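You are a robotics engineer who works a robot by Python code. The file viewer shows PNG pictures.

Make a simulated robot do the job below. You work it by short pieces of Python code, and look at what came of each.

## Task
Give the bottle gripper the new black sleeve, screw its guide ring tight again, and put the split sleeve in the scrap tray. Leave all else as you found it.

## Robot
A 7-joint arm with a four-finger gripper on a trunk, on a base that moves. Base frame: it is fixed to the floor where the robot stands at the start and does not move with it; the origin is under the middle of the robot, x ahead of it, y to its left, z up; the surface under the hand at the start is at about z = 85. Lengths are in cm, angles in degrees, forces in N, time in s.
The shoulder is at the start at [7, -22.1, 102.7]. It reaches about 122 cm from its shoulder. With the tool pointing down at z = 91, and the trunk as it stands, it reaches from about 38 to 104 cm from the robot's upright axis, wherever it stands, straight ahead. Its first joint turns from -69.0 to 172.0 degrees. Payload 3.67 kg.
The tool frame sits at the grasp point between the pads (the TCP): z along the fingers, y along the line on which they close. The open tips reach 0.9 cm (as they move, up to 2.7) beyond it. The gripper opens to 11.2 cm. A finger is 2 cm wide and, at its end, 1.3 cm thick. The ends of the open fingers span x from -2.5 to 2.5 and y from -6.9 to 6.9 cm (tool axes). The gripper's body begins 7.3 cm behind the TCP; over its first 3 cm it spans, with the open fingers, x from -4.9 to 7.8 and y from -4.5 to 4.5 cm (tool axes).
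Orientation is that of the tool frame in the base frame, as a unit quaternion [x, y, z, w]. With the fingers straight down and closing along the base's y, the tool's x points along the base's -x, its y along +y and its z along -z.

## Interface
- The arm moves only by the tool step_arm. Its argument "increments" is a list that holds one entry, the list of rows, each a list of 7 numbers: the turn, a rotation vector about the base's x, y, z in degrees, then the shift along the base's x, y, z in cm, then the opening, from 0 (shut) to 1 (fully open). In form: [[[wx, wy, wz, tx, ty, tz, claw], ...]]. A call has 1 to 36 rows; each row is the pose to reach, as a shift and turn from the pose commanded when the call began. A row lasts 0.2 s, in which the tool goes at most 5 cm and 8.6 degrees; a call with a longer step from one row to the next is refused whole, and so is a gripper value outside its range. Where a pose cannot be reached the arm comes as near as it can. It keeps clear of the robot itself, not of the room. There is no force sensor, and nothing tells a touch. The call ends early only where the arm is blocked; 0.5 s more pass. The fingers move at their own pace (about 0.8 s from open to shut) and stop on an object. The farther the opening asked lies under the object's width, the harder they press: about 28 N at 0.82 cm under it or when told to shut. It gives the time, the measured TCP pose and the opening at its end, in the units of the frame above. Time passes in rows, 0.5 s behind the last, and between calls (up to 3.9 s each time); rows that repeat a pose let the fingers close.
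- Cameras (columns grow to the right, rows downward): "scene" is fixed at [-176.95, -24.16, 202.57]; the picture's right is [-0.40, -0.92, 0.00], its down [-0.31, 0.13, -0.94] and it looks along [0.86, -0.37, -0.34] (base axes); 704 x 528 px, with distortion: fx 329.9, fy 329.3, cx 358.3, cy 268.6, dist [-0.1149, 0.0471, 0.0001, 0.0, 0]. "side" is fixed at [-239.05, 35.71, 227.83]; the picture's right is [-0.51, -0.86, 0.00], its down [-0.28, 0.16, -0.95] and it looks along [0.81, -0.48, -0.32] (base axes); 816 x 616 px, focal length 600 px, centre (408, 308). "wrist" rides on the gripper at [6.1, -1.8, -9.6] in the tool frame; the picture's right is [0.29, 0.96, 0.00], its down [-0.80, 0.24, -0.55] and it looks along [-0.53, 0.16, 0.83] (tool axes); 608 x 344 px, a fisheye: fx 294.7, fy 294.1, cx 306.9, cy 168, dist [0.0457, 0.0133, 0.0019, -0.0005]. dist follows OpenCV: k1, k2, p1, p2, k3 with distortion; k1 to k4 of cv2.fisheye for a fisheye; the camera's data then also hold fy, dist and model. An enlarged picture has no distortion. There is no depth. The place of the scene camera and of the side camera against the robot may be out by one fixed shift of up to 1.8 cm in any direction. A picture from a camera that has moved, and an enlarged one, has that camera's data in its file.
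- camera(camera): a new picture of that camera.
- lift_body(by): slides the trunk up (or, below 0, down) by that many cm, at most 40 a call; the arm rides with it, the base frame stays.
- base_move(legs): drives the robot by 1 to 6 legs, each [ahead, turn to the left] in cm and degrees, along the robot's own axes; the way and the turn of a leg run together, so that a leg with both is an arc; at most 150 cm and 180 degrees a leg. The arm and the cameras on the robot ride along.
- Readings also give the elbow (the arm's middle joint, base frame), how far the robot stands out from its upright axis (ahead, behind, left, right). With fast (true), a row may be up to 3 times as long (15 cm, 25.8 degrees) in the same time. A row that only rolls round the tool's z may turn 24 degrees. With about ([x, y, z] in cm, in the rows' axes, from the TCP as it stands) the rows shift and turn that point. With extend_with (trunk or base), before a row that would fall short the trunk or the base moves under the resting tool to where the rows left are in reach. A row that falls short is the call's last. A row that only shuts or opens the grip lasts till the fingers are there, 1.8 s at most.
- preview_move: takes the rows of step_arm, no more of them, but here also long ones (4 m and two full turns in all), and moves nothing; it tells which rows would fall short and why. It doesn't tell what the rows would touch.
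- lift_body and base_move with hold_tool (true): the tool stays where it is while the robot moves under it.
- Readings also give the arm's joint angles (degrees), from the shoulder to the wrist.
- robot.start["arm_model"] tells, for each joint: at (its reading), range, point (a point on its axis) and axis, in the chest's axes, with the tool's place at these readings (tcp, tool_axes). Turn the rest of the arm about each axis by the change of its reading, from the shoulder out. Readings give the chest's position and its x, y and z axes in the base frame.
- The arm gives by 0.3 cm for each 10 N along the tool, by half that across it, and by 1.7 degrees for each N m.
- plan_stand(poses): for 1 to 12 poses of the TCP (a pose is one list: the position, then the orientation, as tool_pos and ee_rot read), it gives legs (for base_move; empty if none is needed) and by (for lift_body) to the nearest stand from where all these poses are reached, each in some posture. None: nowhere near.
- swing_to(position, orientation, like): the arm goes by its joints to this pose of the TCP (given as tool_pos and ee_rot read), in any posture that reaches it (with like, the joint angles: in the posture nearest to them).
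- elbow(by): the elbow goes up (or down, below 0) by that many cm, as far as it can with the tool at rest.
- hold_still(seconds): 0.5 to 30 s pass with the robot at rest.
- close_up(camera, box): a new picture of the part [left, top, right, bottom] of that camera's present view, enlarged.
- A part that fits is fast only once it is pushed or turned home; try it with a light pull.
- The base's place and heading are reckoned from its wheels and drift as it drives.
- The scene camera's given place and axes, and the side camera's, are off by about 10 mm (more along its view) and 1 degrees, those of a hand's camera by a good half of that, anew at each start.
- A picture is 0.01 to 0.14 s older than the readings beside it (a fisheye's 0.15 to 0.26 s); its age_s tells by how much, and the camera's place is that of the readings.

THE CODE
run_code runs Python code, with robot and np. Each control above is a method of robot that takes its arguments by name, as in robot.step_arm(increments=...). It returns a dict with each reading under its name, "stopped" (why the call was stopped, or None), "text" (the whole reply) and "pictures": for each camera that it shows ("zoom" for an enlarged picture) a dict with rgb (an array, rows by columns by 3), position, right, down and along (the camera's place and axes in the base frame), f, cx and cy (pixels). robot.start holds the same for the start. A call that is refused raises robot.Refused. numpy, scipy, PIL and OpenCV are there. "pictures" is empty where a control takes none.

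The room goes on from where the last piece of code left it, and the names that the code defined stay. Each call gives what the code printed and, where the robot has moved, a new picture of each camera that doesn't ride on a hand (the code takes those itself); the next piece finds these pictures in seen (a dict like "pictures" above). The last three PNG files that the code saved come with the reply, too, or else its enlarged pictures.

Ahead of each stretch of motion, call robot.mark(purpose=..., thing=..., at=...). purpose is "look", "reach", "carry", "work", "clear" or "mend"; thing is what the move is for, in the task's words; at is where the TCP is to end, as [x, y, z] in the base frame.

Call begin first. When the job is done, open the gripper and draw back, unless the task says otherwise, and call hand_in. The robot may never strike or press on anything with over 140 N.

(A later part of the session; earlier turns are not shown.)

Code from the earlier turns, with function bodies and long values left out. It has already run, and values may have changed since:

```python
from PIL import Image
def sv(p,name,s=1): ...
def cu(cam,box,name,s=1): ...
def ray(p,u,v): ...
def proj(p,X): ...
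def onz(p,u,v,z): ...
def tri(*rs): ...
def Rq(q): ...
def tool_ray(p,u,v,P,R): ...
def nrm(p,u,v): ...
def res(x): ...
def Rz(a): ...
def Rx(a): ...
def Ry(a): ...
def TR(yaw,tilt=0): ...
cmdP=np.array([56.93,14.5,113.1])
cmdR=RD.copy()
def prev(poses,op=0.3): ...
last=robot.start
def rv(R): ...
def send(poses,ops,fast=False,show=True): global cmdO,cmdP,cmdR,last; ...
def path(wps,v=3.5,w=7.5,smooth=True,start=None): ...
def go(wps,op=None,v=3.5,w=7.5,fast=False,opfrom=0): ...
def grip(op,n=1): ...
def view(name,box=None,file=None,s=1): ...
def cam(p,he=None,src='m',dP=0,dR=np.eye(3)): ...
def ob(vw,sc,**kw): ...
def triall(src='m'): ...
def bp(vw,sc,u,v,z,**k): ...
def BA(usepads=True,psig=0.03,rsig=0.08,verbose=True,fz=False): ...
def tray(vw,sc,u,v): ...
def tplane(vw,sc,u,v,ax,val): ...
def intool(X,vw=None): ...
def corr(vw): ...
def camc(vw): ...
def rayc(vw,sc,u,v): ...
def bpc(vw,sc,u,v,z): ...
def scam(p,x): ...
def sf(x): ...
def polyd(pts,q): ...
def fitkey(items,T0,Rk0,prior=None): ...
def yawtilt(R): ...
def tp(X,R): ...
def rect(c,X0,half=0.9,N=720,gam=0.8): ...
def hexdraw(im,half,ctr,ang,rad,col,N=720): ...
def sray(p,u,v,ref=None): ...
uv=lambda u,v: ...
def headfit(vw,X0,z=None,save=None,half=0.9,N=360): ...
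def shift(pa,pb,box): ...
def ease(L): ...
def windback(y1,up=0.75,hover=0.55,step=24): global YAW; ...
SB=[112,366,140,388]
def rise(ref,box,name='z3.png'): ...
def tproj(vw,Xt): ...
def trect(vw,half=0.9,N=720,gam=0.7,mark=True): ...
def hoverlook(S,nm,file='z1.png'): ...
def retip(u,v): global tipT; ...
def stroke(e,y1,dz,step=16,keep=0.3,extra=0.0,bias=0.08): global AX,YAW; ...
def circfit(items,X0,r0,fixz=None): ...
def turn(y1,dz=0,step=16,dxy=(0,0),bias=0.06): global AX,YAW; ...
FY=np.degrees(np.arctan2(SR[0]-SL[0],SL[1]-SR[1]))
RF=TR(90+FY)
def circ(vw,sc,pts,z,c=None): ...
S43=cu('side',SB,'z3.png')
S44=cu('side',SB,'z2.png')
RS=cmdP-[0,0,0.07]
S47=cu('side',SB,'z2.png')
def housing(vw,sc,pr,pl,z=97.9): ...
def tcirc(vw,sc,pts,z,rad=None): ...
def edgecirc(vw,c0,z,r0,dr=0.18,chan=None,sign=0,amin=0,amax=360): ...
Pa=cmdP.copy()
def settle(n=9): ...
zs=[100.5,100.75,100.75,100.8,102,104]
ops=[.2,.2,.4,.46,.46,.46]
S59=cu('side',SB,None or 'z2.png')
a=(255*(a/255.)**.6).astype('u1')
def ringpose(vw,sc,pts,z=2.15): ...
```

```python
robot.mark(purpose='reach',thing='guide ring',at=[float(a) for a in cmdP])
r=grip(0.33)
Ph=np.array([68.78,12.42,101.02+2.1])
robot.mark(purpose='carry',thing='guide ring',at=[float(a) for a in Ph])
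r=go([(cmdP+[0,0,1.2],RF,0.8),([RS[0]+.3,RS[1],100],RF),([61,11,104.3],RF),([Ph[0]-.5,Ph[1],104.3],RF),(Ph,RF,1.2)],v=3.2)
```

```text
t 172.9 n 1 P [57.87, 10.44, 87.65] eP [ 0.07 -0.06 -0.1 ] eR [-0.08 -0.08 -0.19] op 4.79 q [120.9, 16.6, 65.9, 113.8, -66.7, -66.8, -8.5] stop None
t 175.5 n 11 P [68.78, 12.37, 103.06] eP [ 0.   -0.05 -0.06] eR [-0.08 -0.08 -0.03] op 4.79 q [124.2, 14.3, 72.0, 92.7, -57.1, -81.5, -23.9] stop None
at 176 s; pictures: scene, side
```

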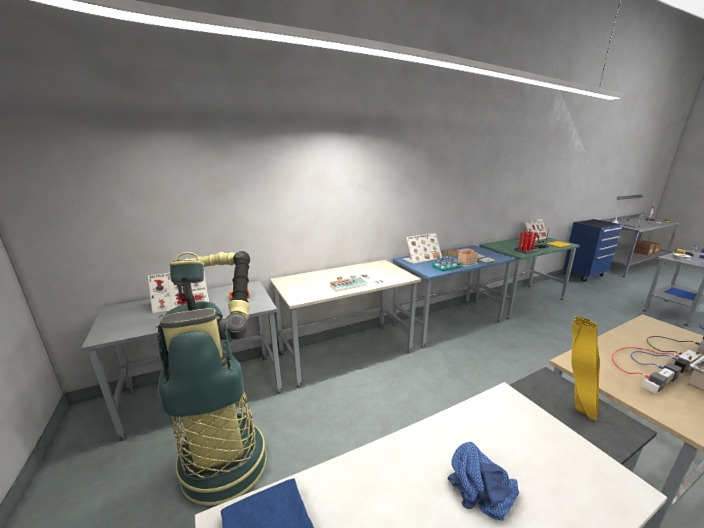

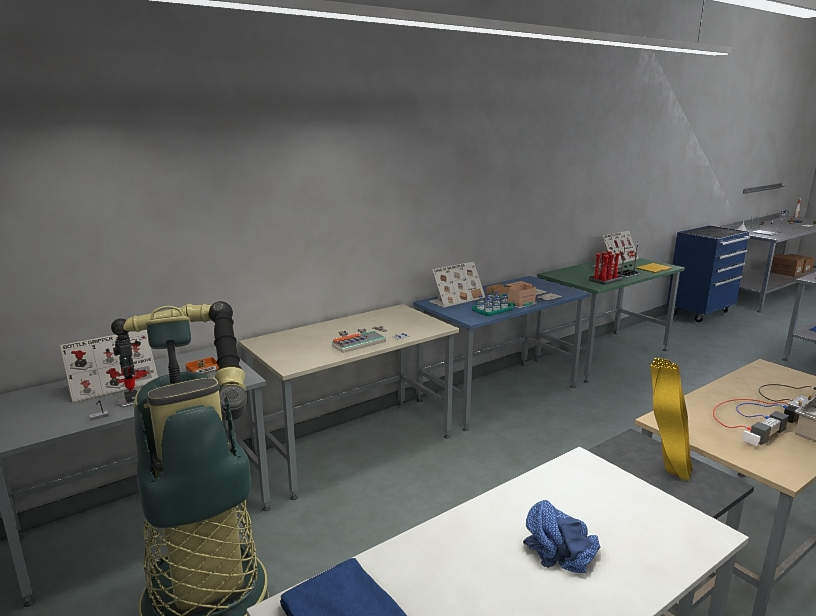

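```python
view('R62',[190,0,430,240],'z1.png',1.5);S62=cu('side',SB,'z2.png');view('R62b',[285,0,385,100],'z3.png',1.5)
```

```text
at 176 s; pictures: z1.png, z2.png, z3.png
```

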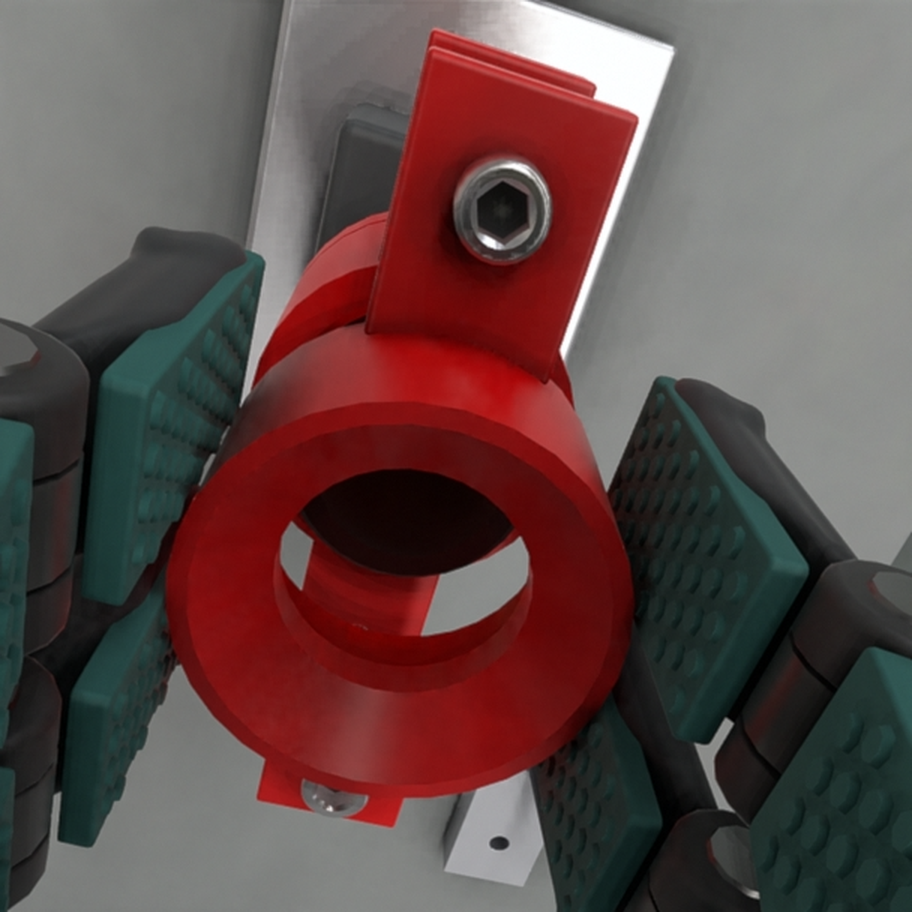

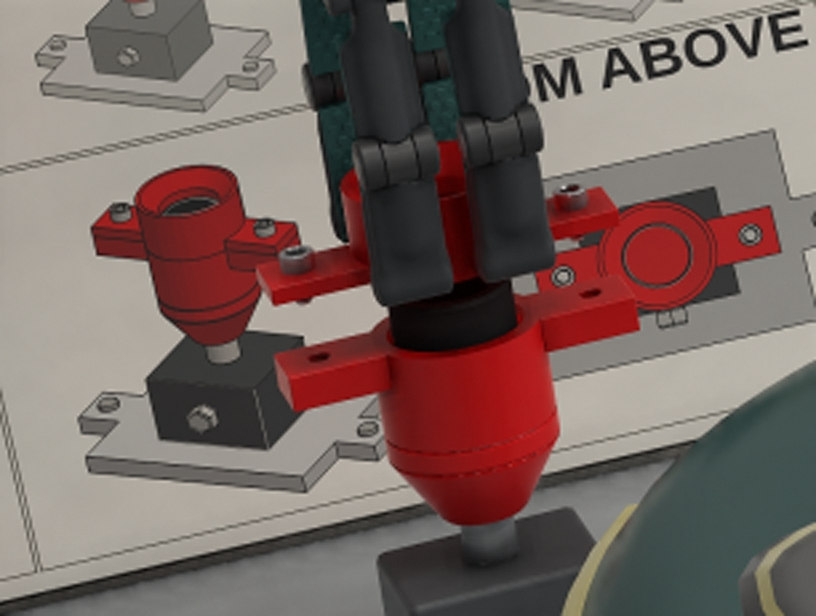

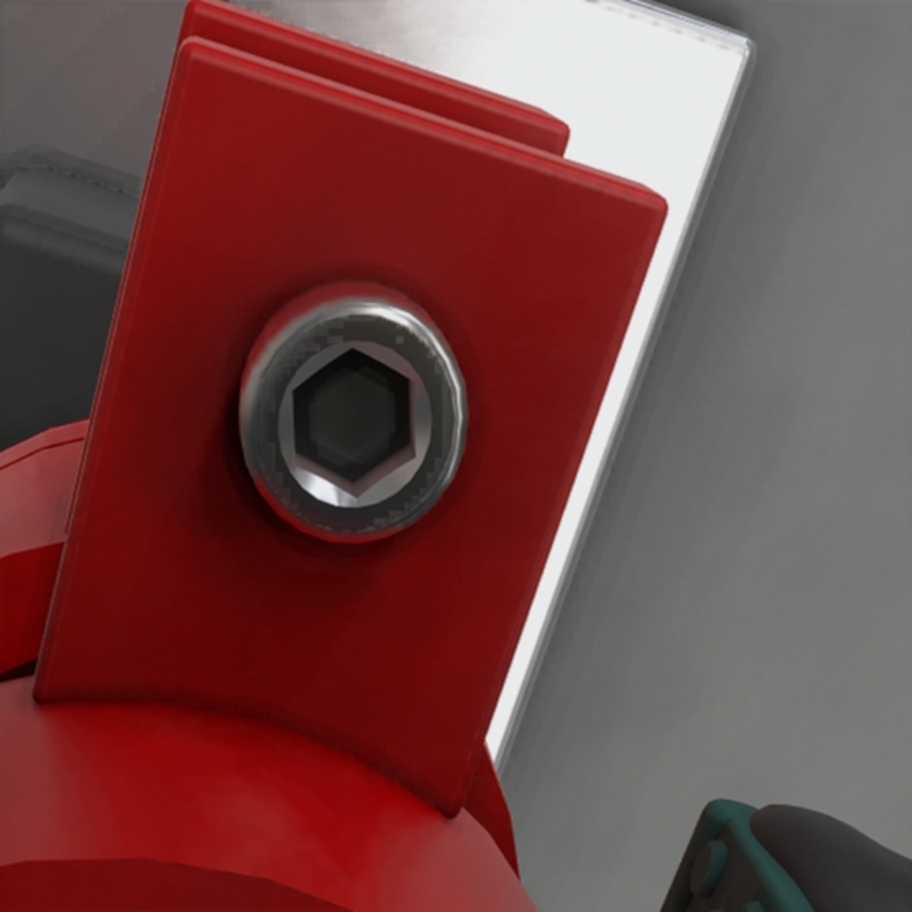

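```python
def rest():
    global last
    last=robot.hold_still(seconds=0.5);print('rest t',last['time'],last['tool_pos'],rv(Rq(last['ee_rot'])@cmdR.T).round(2))
rest()
view('R63',[190,0,430,240],'z1.png',1.5);S63=cu('side',SB,'z2.png');view('R63b',[280,0,380,100],'z3.png',1.5)
print(shift(S62,S63,(350,140,560,250)))
```

```text
rest t 176.0 [68.76, 12.36, 103.08] [-0.08 -0.08 -0.03]
(np.float32(0.024017334), np.float32(-0.22854614), 0.9981967806816101)
at 176 s; pictures: scene, side, z1.png, z2.png, z3.png
```

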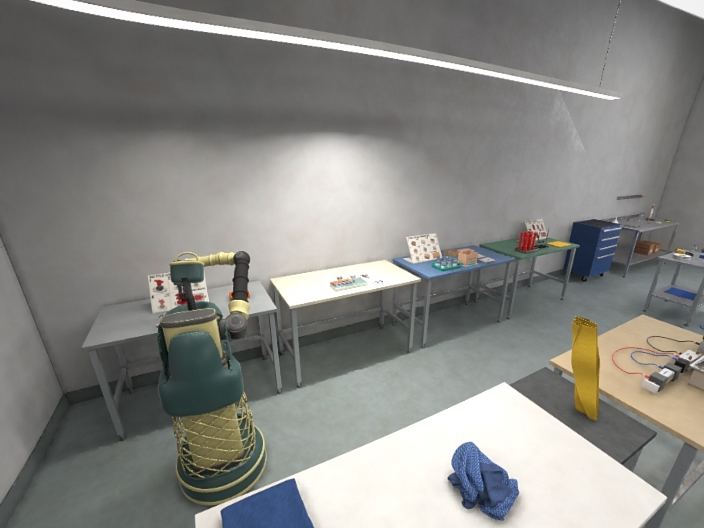

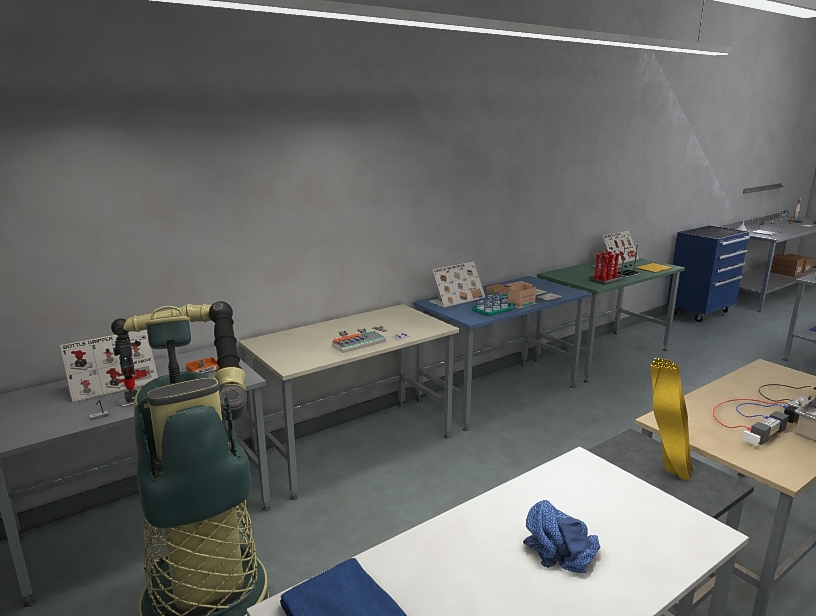

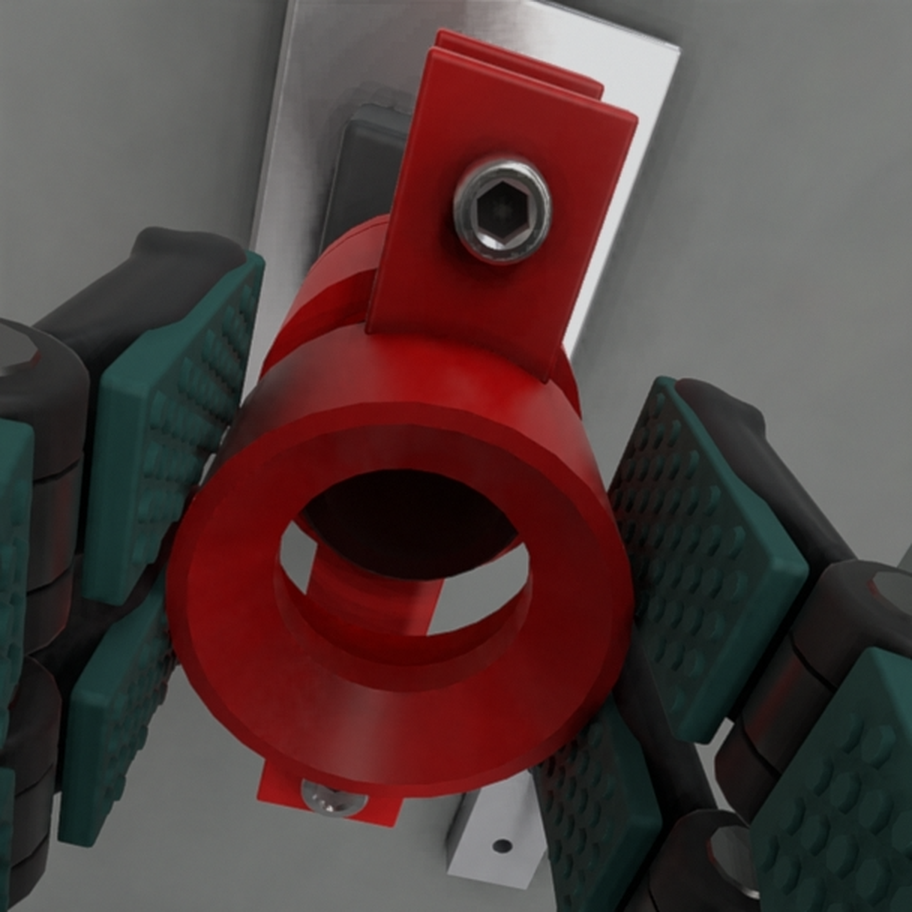

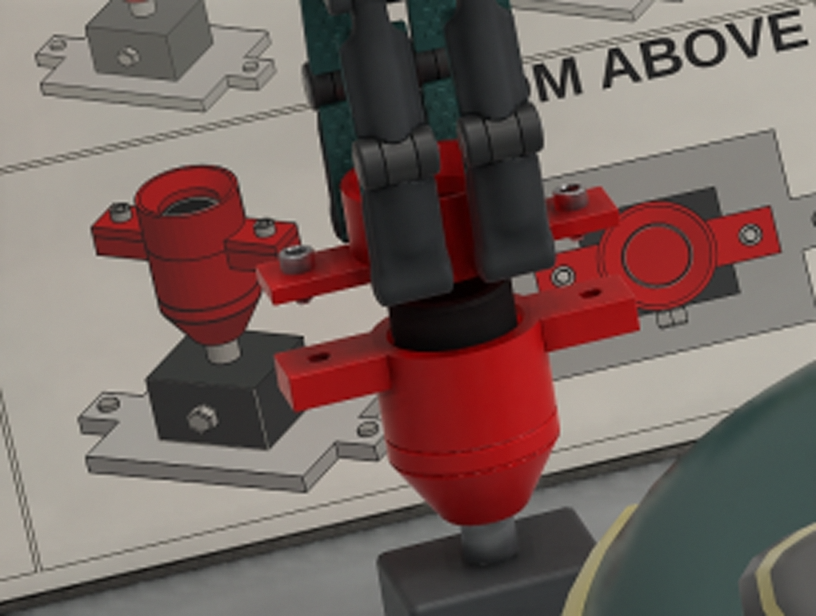

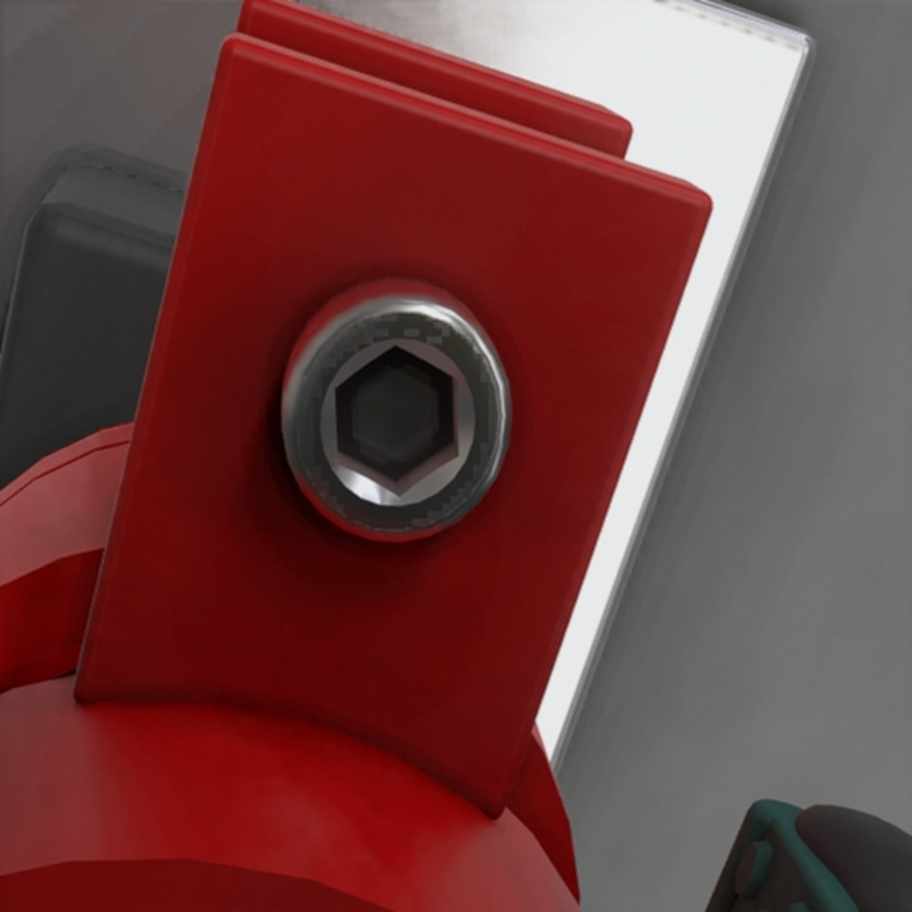

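```python
ringpose('R63',1.5,[(429,46),(638,116),(257,798),(393,827)])
ringpose('R43',1.2,[(342,38),(510,92),(206,640),(316,661)])
ringpose('R58',1.2,[(346,21),(506,75),(211,610),(315,633)],2.85)
for nm,u,v in [('ring',429,46),('ring',638,116),('ring',257,798),('ring',393,827)]: print(nm,tplane('R63',1.5,u,v,2,2.15))
for nm,u,v in [('hous',439,28),('hous',603,84),('hl',316,545),('hl',305,592),('hr',445,580),('hr',427,633)]: print(nm,tplane('R63',1.5,u,v,2,5.25))
print('screw',tplane('R63',1.5,503,210,2,1.55),tplane('R63',1.5,335,790,2,1.55))
```

```text
R63 ctr [-0.126 -0.013  2.15 ] len 10.171 ang -0.80
R43 ctr [-0.133 -0.005  2.15 ] len 10.176 ang -0.98
R58 ctr [-0.004 -0.035  2.85 ] len 10.213 ang -0.64
ring [ 4.951 -1.161  2.15 ]
ring [4.968 0.993 2.15 ]
ring [-5.213 -1.021  2.15 ]
ring [-5.209  1.138  2.15 ]
hous [ 5.031 -1.118  5.25 ]
hous [5.043 1.023 5.25 ]
hl [-2.384 -1.067  5.25 ]
hl [-3.318 -1.058  5.25 ]
hr [-2.417  1.15   5.25 ]
hr [-3.528  1.15   5.25 ]
screw [ 3.862 -0.08   1.55 ] [-4.149  0.028  1.55 ]
at 176 s; pictures: none, as the robot has not moved
```

```python
RF2=TR(90+FY-0.15)
Pa=cmdP+cmdR@np.array([0.075,0.025,0])
robot.mark(purpose='carry',thing='guide ring',at=[float(Pa[0]),float(Pa[1]),101.2])
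zs=[102.8,102.2,101.6,101.2,101.2]
r=send([(np.array([Pa[0],Pa[1],z]),RF2) for z in zs],[0.33]*len(zs))
view('R64',[190,0,430,240],'z1.png',1.5);S64=cu('side',SB,'z2.png')
```

```text
t 177.1 n 5 P [68.86, 12.31, 101.27] eP [ 0.099 -0.033  0.07 ] eR [ 0.01 -0.16 -0.04] op 4.79 q [122.9, 14.4, 71.7, 93.8, -58.4, -80.3, -23.1] stop None
at 177 s; pictures: scene, side, z1.png, z2.png
```

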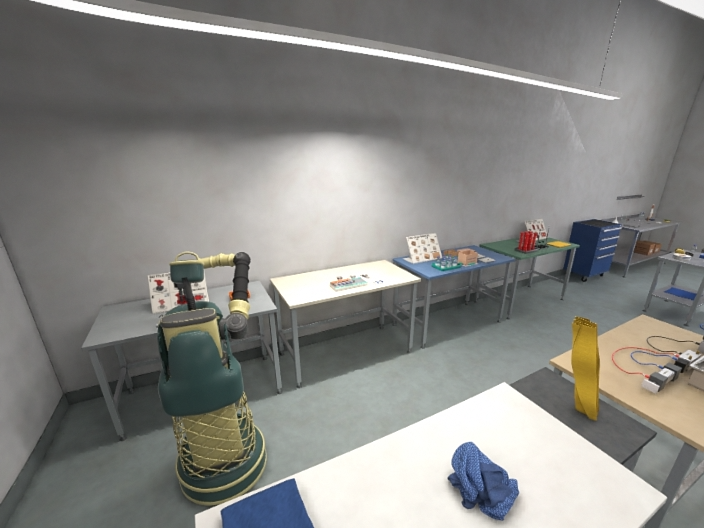

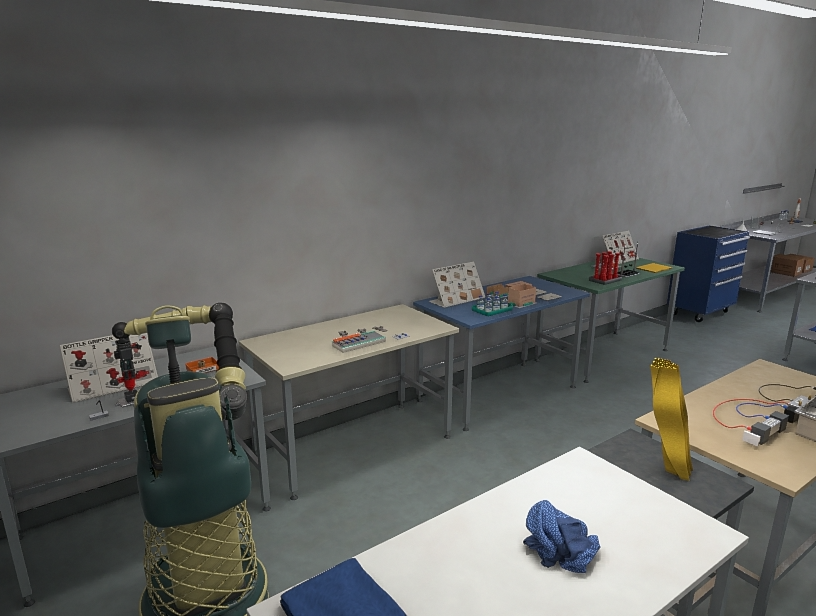

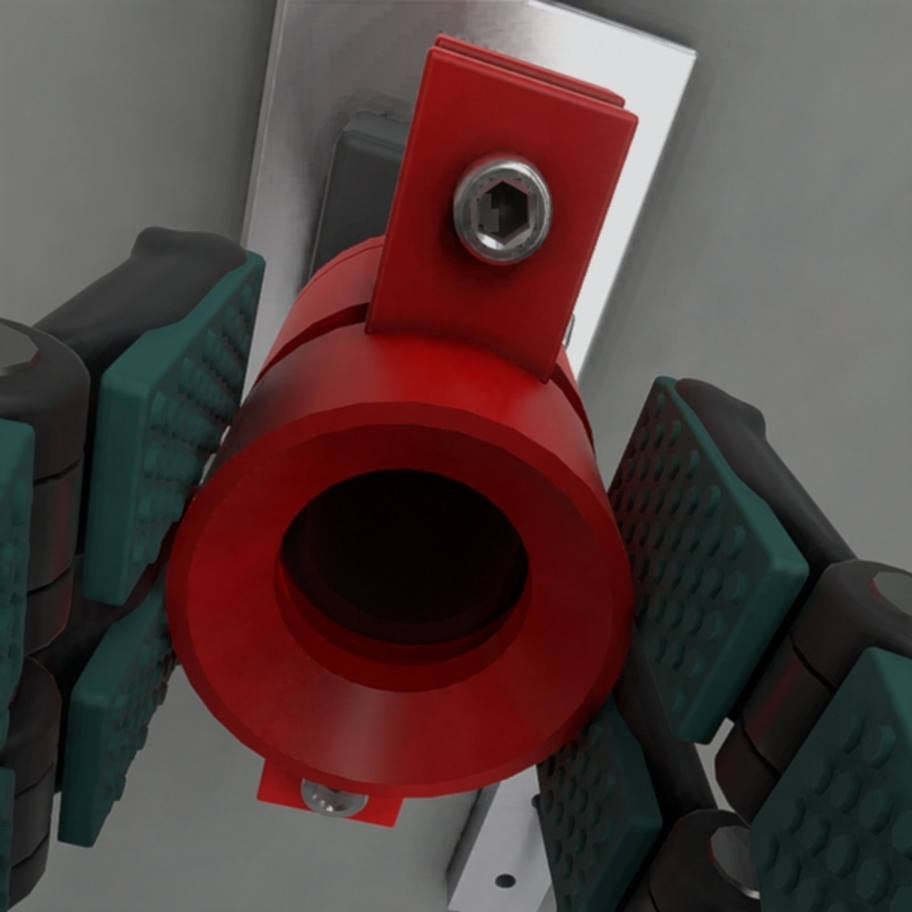

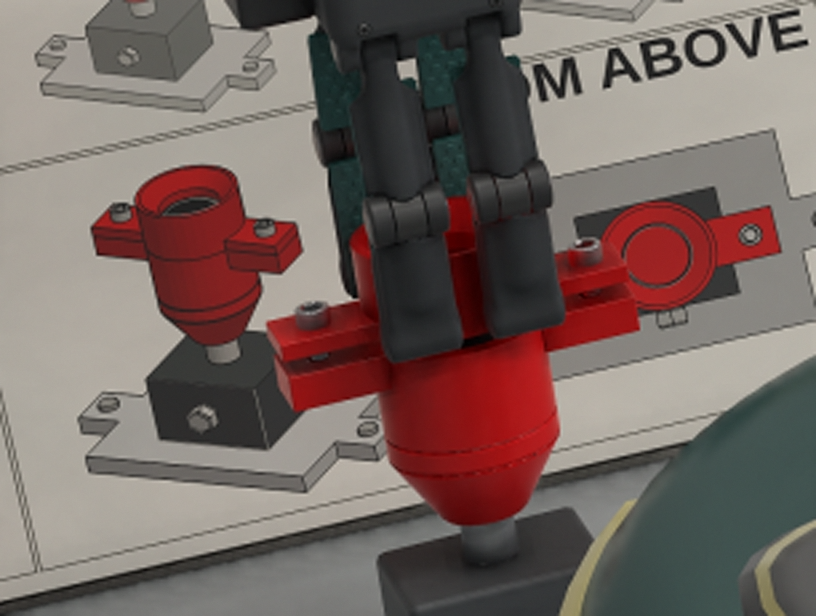

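```python
for nm,u,v in [('hous',438,35),('hous',624,99)]: print(nm,tplane('R64',1.5,u,v,2,3.35))
for ref,nm in ((S44,'S44'),):
    print(nm,shift(ref,S64,(266,300,292,335)),shift(ref,S64,(600,240,630,268)),shift(ref,S64,(295,286,332,310)),shift(ref,S64,(568,222,604,246)))
a=np.hstack([S44['rgb'][270:420,250:400],S64['rgb'][270:420,250:400],S43['rgb'][270:420,250:400]]);b=np.hstack([S44['rgb'][200:350,520:670],S64['rgb'][200:350,520:670],S43['rgb'][200:350,520:670]])
Image.fromarray(np.vstack([a,b])).resize((1350,900),Image.BICUBIC).save('z1.png')
```

```text
hous [ 5.021 -1.106  3.35 ]
hous [5.027 1.01  3.35 ]
S44 (np.float32(107.97705), np.float32(243.97327), 0.9076534509658813) (np.float32(-2.6817627), np.float32(11.334045), 0.7911919951438904) (np.float32(2.0101624), np.float32(10.948578), 0.9891537427902222) (np.float32(1.9296875), np.float32(10.4991455), 0.9502640962600708)
at 177 s; pictures: z1.png
```

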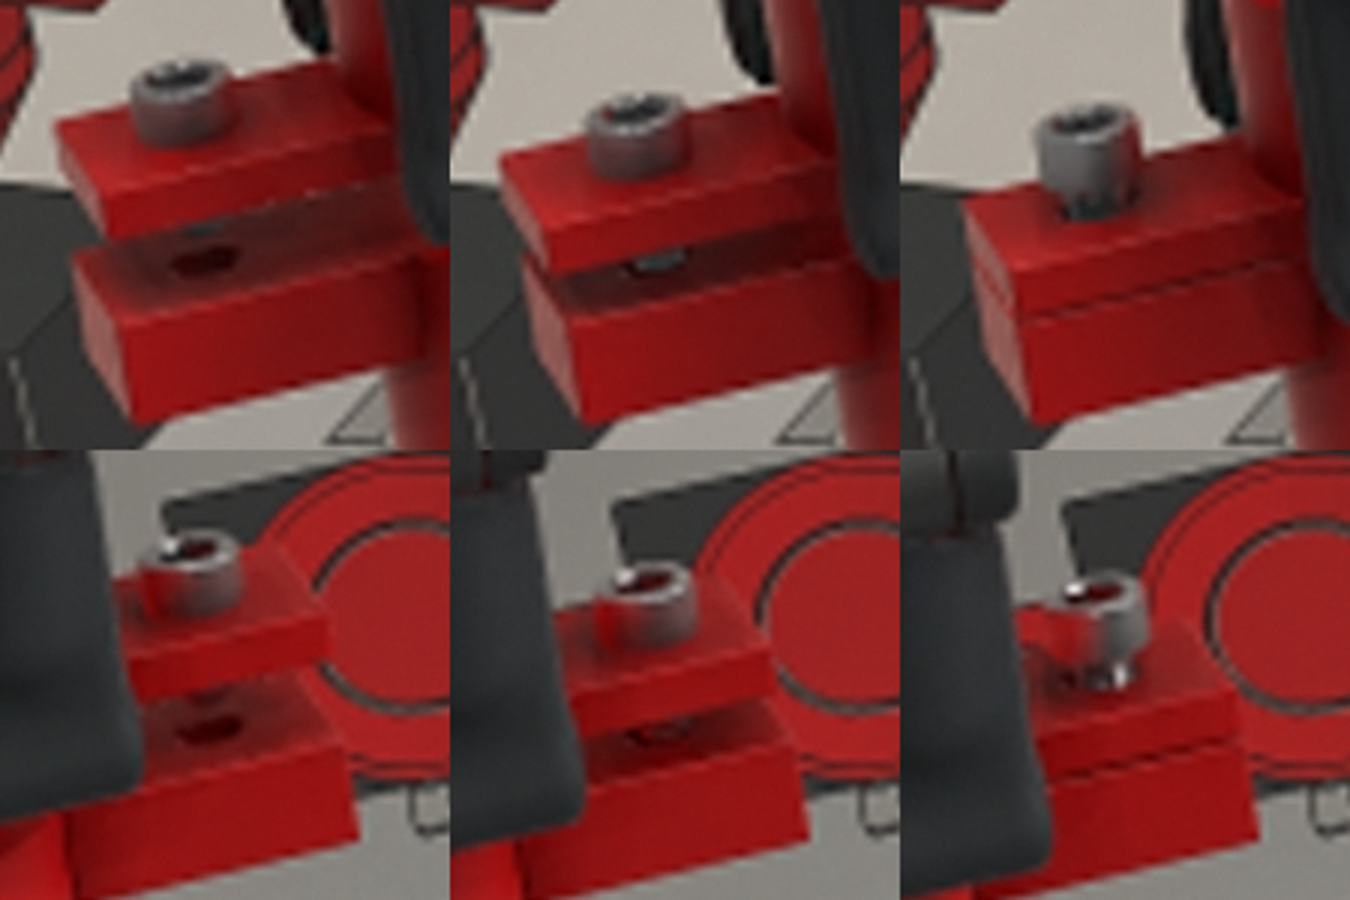

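```python
rest()
view('R65',[190,0,430,240],'z1.png',1.5);S65=cu('side',SB,'z2.png');view('R65b',[280,0,380,100],'z3.png',1.2)
print(shift(S64,S65,(350,200,560,300)))
```

```text
rest t 177.6 [68.85, 12.29, 101.27] [ 0.01 -0.16 -0.04]
(np.float32(0.32989502), np.float32(-0.2715454), 0.9922328591346741)
at 178 s; pictures: scene, side, z1.png, z2.png, z3.png
```

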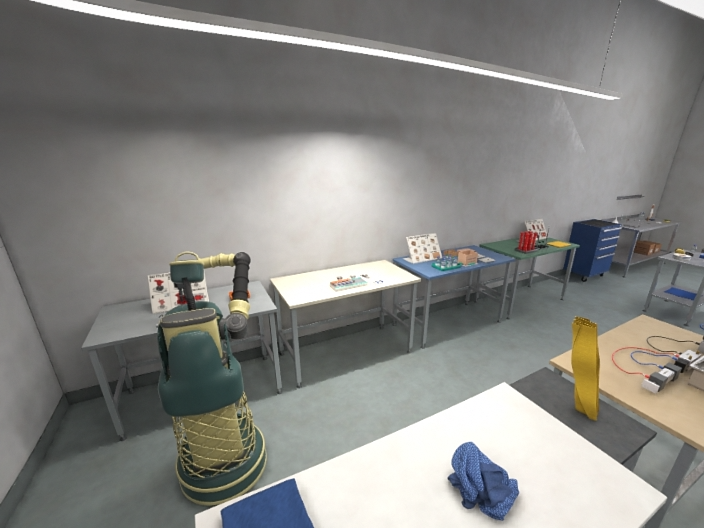

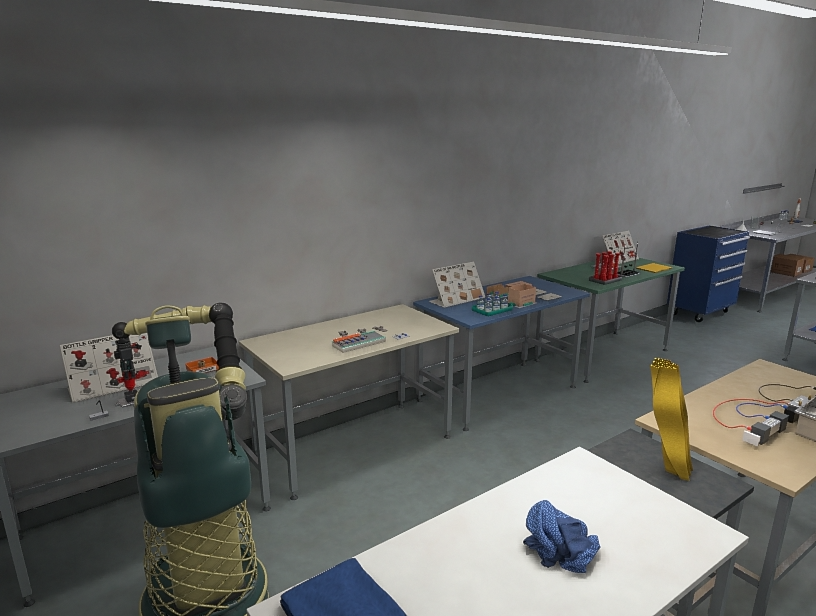

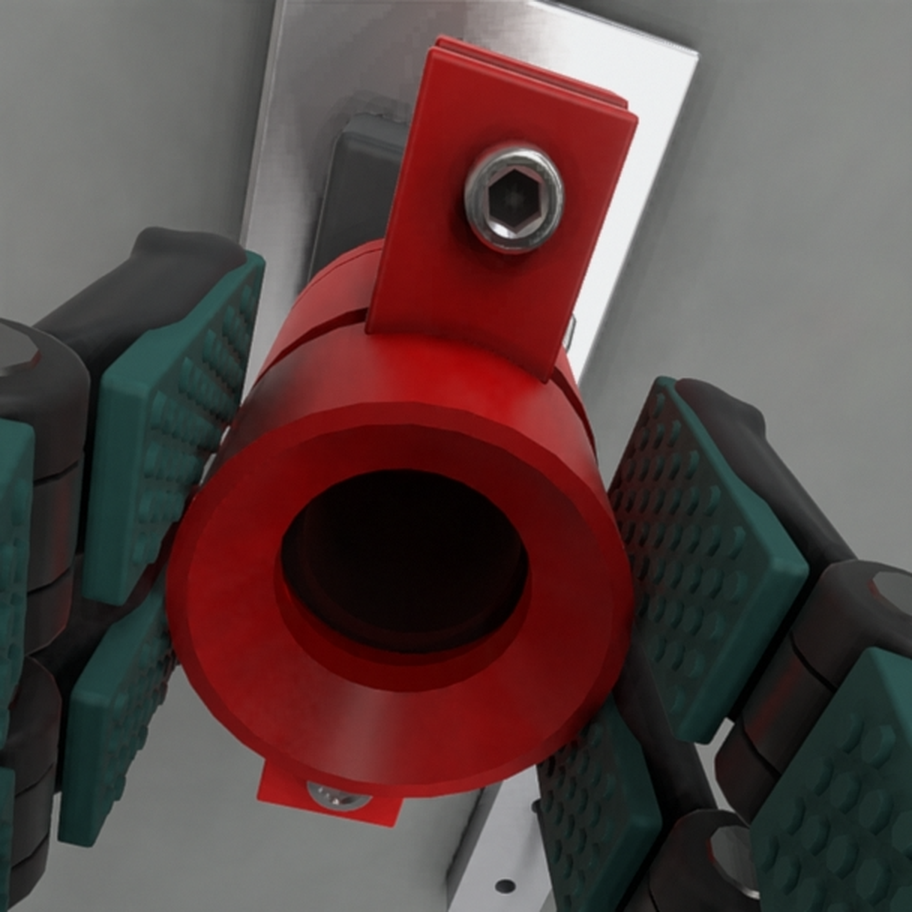

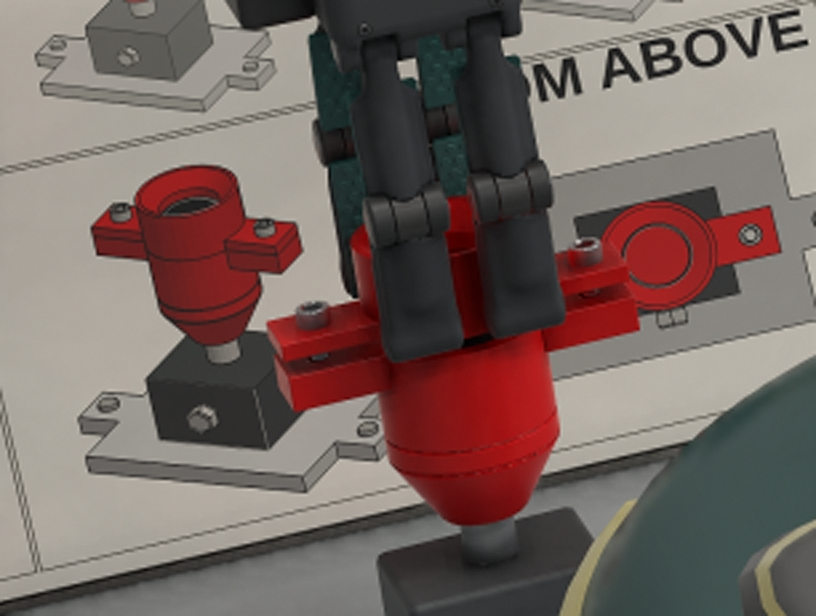

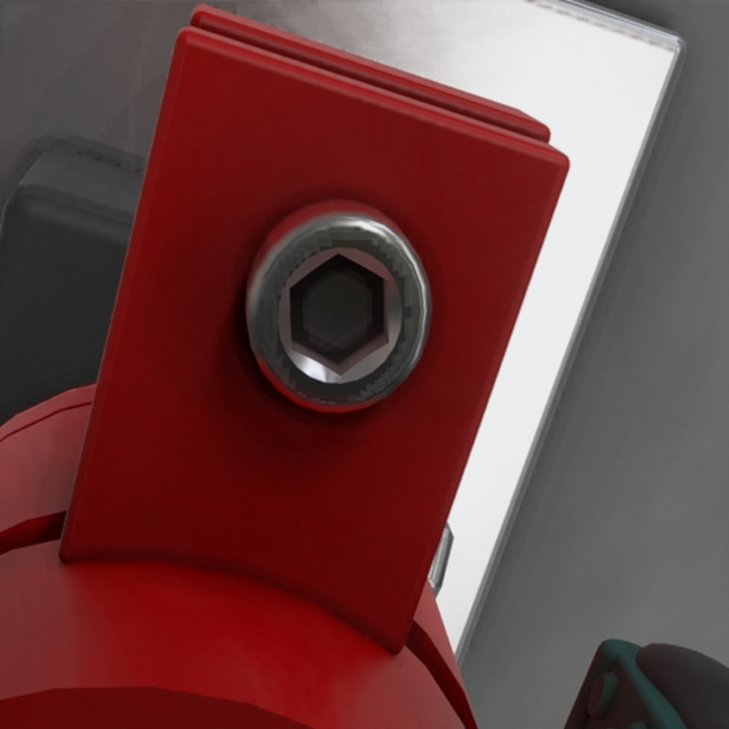

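```python
h1_,h2_=tplane('R65',1.5,439,37,2,3.35),tplane('R65',1.5,628,102,2,3.35);print(h1_,h2_,(h1_+h2_)/2-[4.96,-0.084,0])
sr=tplane('R65',1.5,515,199,2,1.55);sl=tplane('R65',1.5,340,781,2,1.55);print(sr-[3.874,-0.069,0],sl-[-4.126,0.043,0])
print('ref R44',tplane('R44',1.2,408,168,2,1.55),tplane('R44',1.2,266,629,2,1.55),'R63',tplane('R63',1.5,335,790,2,1.55))
```

```text
[ 5.007 -1.091  3.35 ] [5.012 1.063 3.35 ] [0.05 0.07 3.35]
[0.116 0.07  1.55 ] [0.167 0.015 1.55 ]
ref R44 [ 3.881 -0.012  1.55 ] [-4.09  -0.021  1.55 ] R63 [-4.149  0.028  1.55 ]
at 178 s; pictures: none, as the robot has not moved
```

```python
RF3=TR(90+FY-0.3)
Pa=cmdP+cmdR@np.array([0.11,0.05,0])
robot.mark(purpose='carry',thing='guide ring',at=[float(Pa[0]),float(Pa[1]),100.55])
zs=[101.15,100.95,100.75,100.55]
r=send([(np.array([Pa[0],Pa[1],z]),RF3) for z in zs],[0.33]*len(zs))
rest()
view('R66',[190,0,430,240],'z1.png',1.2);S66=cu('side',SB,'z2.png')
a=np.hstack([S66['rgb'][270:420,250:400],S43['rgb'][270:420,250:400]]);b=np.hstack([S66['rgb'][200:350,520:670],S43['rgb'][200:350,520:670]])
Image.fromarray(np.vstack([a,b])).resize((900,900),Image.BICUBIC).save('z3.png')
```

```text
t 178.7 n 4 P [68.71, 12.16, 100.68] eP [-0.009 -0.07   0.13 ] eR [ 0.01 -0.16  0.11] op 4.79 q [122.8, 14.6, 71.3, 94.3, -58.6, -79.8, -22.9] stop None
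rest t 179.2 [68.71, 12.16, 100.68] [ 0.01 -0.16  0.11]
at 179 s; pictures: scene, side, z1.png, z2.png, z3.png
```

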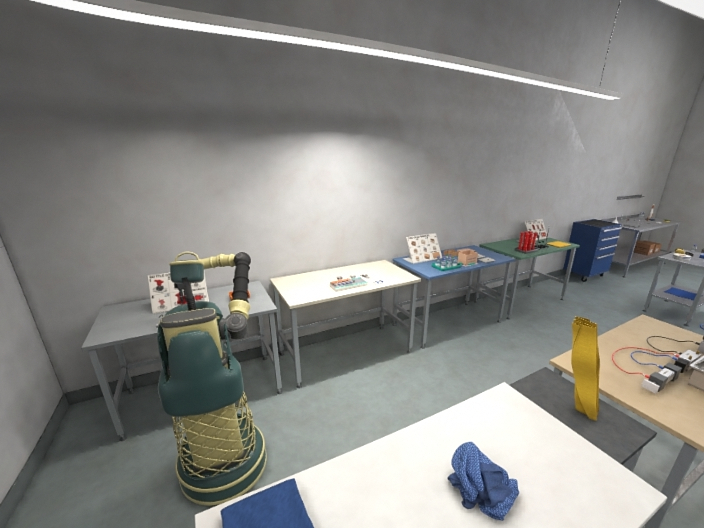

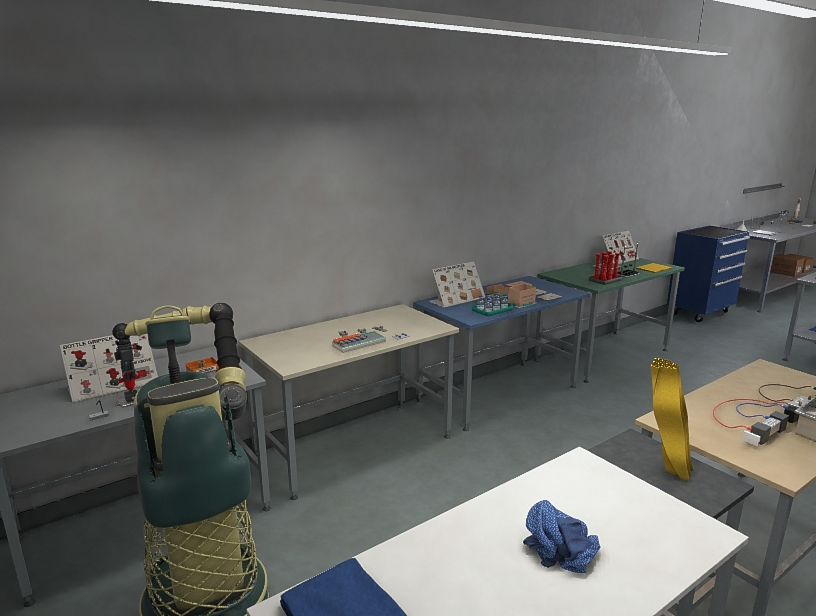

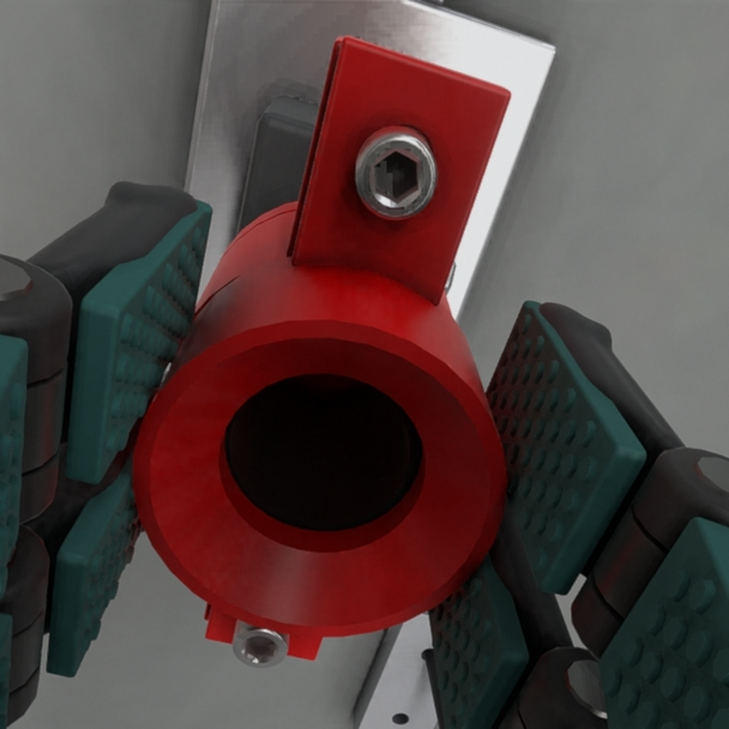

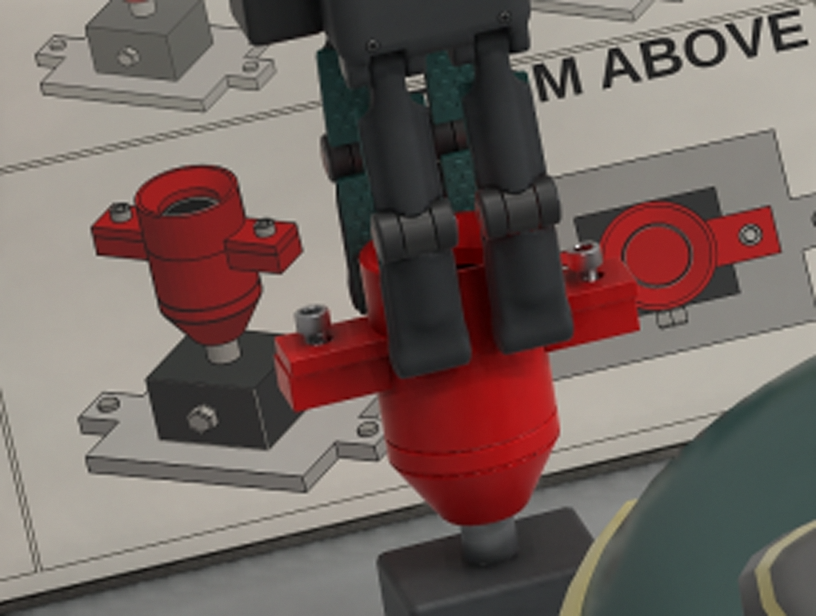

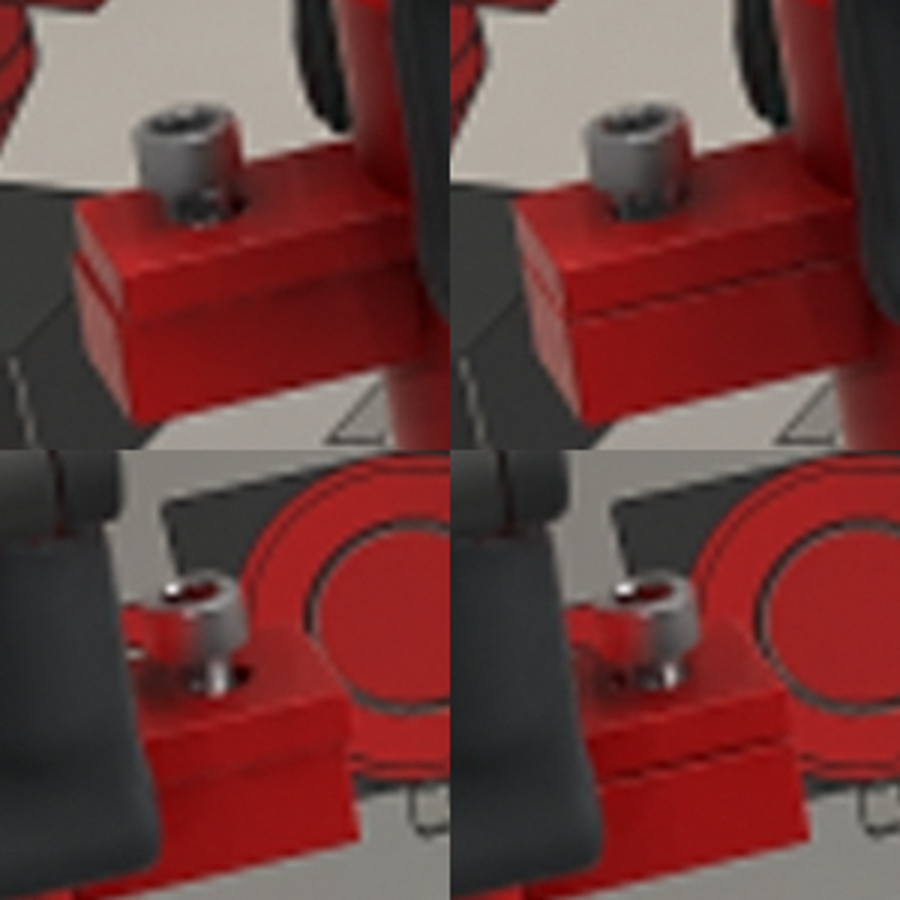

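```python
c,L=ringpose('R66',1.2,[(343,37),(511,92),(206,638),(316,659)])
sr=tplane('R66',1.2,396,173,2,1.15);sl=tplane('R66',1.2,260,647,2,1.15);print(sr,sl,(sr+sl)/2-c,np.degrees(np.arctan2((sr-sl)[1],(sr-sl)[0])))
for vw,u,v in (('R43',563,43),('R66',555,46),('R58',561,37),('R49',561,40)): print(vw,tplane(vw,1.2,u,v,2,14.85))
print('hous corner',tplane('R66',1.2,336,39,2,2.8),tplane('R66',1.2,287,255,2,2.8),tplane('R66',1.2,204,617,2,2.8),'ring',tplane('R66',1.2,343,37,2,2.15),tplane('R66',1.2,292,264,2,2.15),tplane('R66',1.2,206,638,2,2.15))
```

```text
R66 ctr [-0.103 -0.006  2.15 ] len 10.132 ang -0.86
[ 3.848 -0.173  1.15 ] [-4.167 -0.07   1.15 ] [-0.057 -0.116 -1.   ] -0.7392359245073067
R43 [ 5.881  4.276 14.85 ]
R66 [ 5.761  4.105 14.85 ]
R58 [ 5.987  4.17  14.85 ]
R49 [ 5.927  4.198 14.85 ]
hous corner [ 4.873 -1.246  2.8  ] [ 2.07  -1.214  2.8  ] [-5.286 -1.147  2.8  ] ring [ 4.947 -1.161  2.15 ] [ 2.158 -1.111  2.15 ] [-5.203 -1.013  2.15 ]
at 179 s; pictures: none, as the robot has not moved
```

```python
Pa=cmdP+cmdR@np.array([-0.075,-0.11,0])
robot.mark(purpose='work',thing='guide ring',at=[float(Pa[0]),float(Pa[1]),100.62])
r=send([(np.array([Pa[0],Pa[1],z]),RF3) for z in (100.7,100.62)],[0.33]*2)
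rest()
view('R67',[190,0,430,240],'z1.png',1.2);S67=cu('side',SB,'z2.png')
a=np.hstack([S67['rgb'][270:420,250:400],S43['rgb'][270:420,250:400]]);b=np.hstack([S67['rgb'][200:350,520:670],S43['rgb'][200:350,520:670]])
Image.fromarray(np.vstack([a,b])).resize((900,900),Image.BICUBIC).save('z3.png')
```

```text
t 179.8 n 2 P [68.69, 12.33, 100.7] eP [-0.134  0.017  0.08 ] eR [0.08 0.08 0.27] op 4.79 q [122.8, 14.4, 71.3, 94.1, -58.5, -79.8, -23.0] stop None
rest t 180.3 [68.71, 12.36, 100.7] [0.08 0.08 0.11]
at 180 s; pictures: scene, side, z1.png, z2.png, z3.png
```

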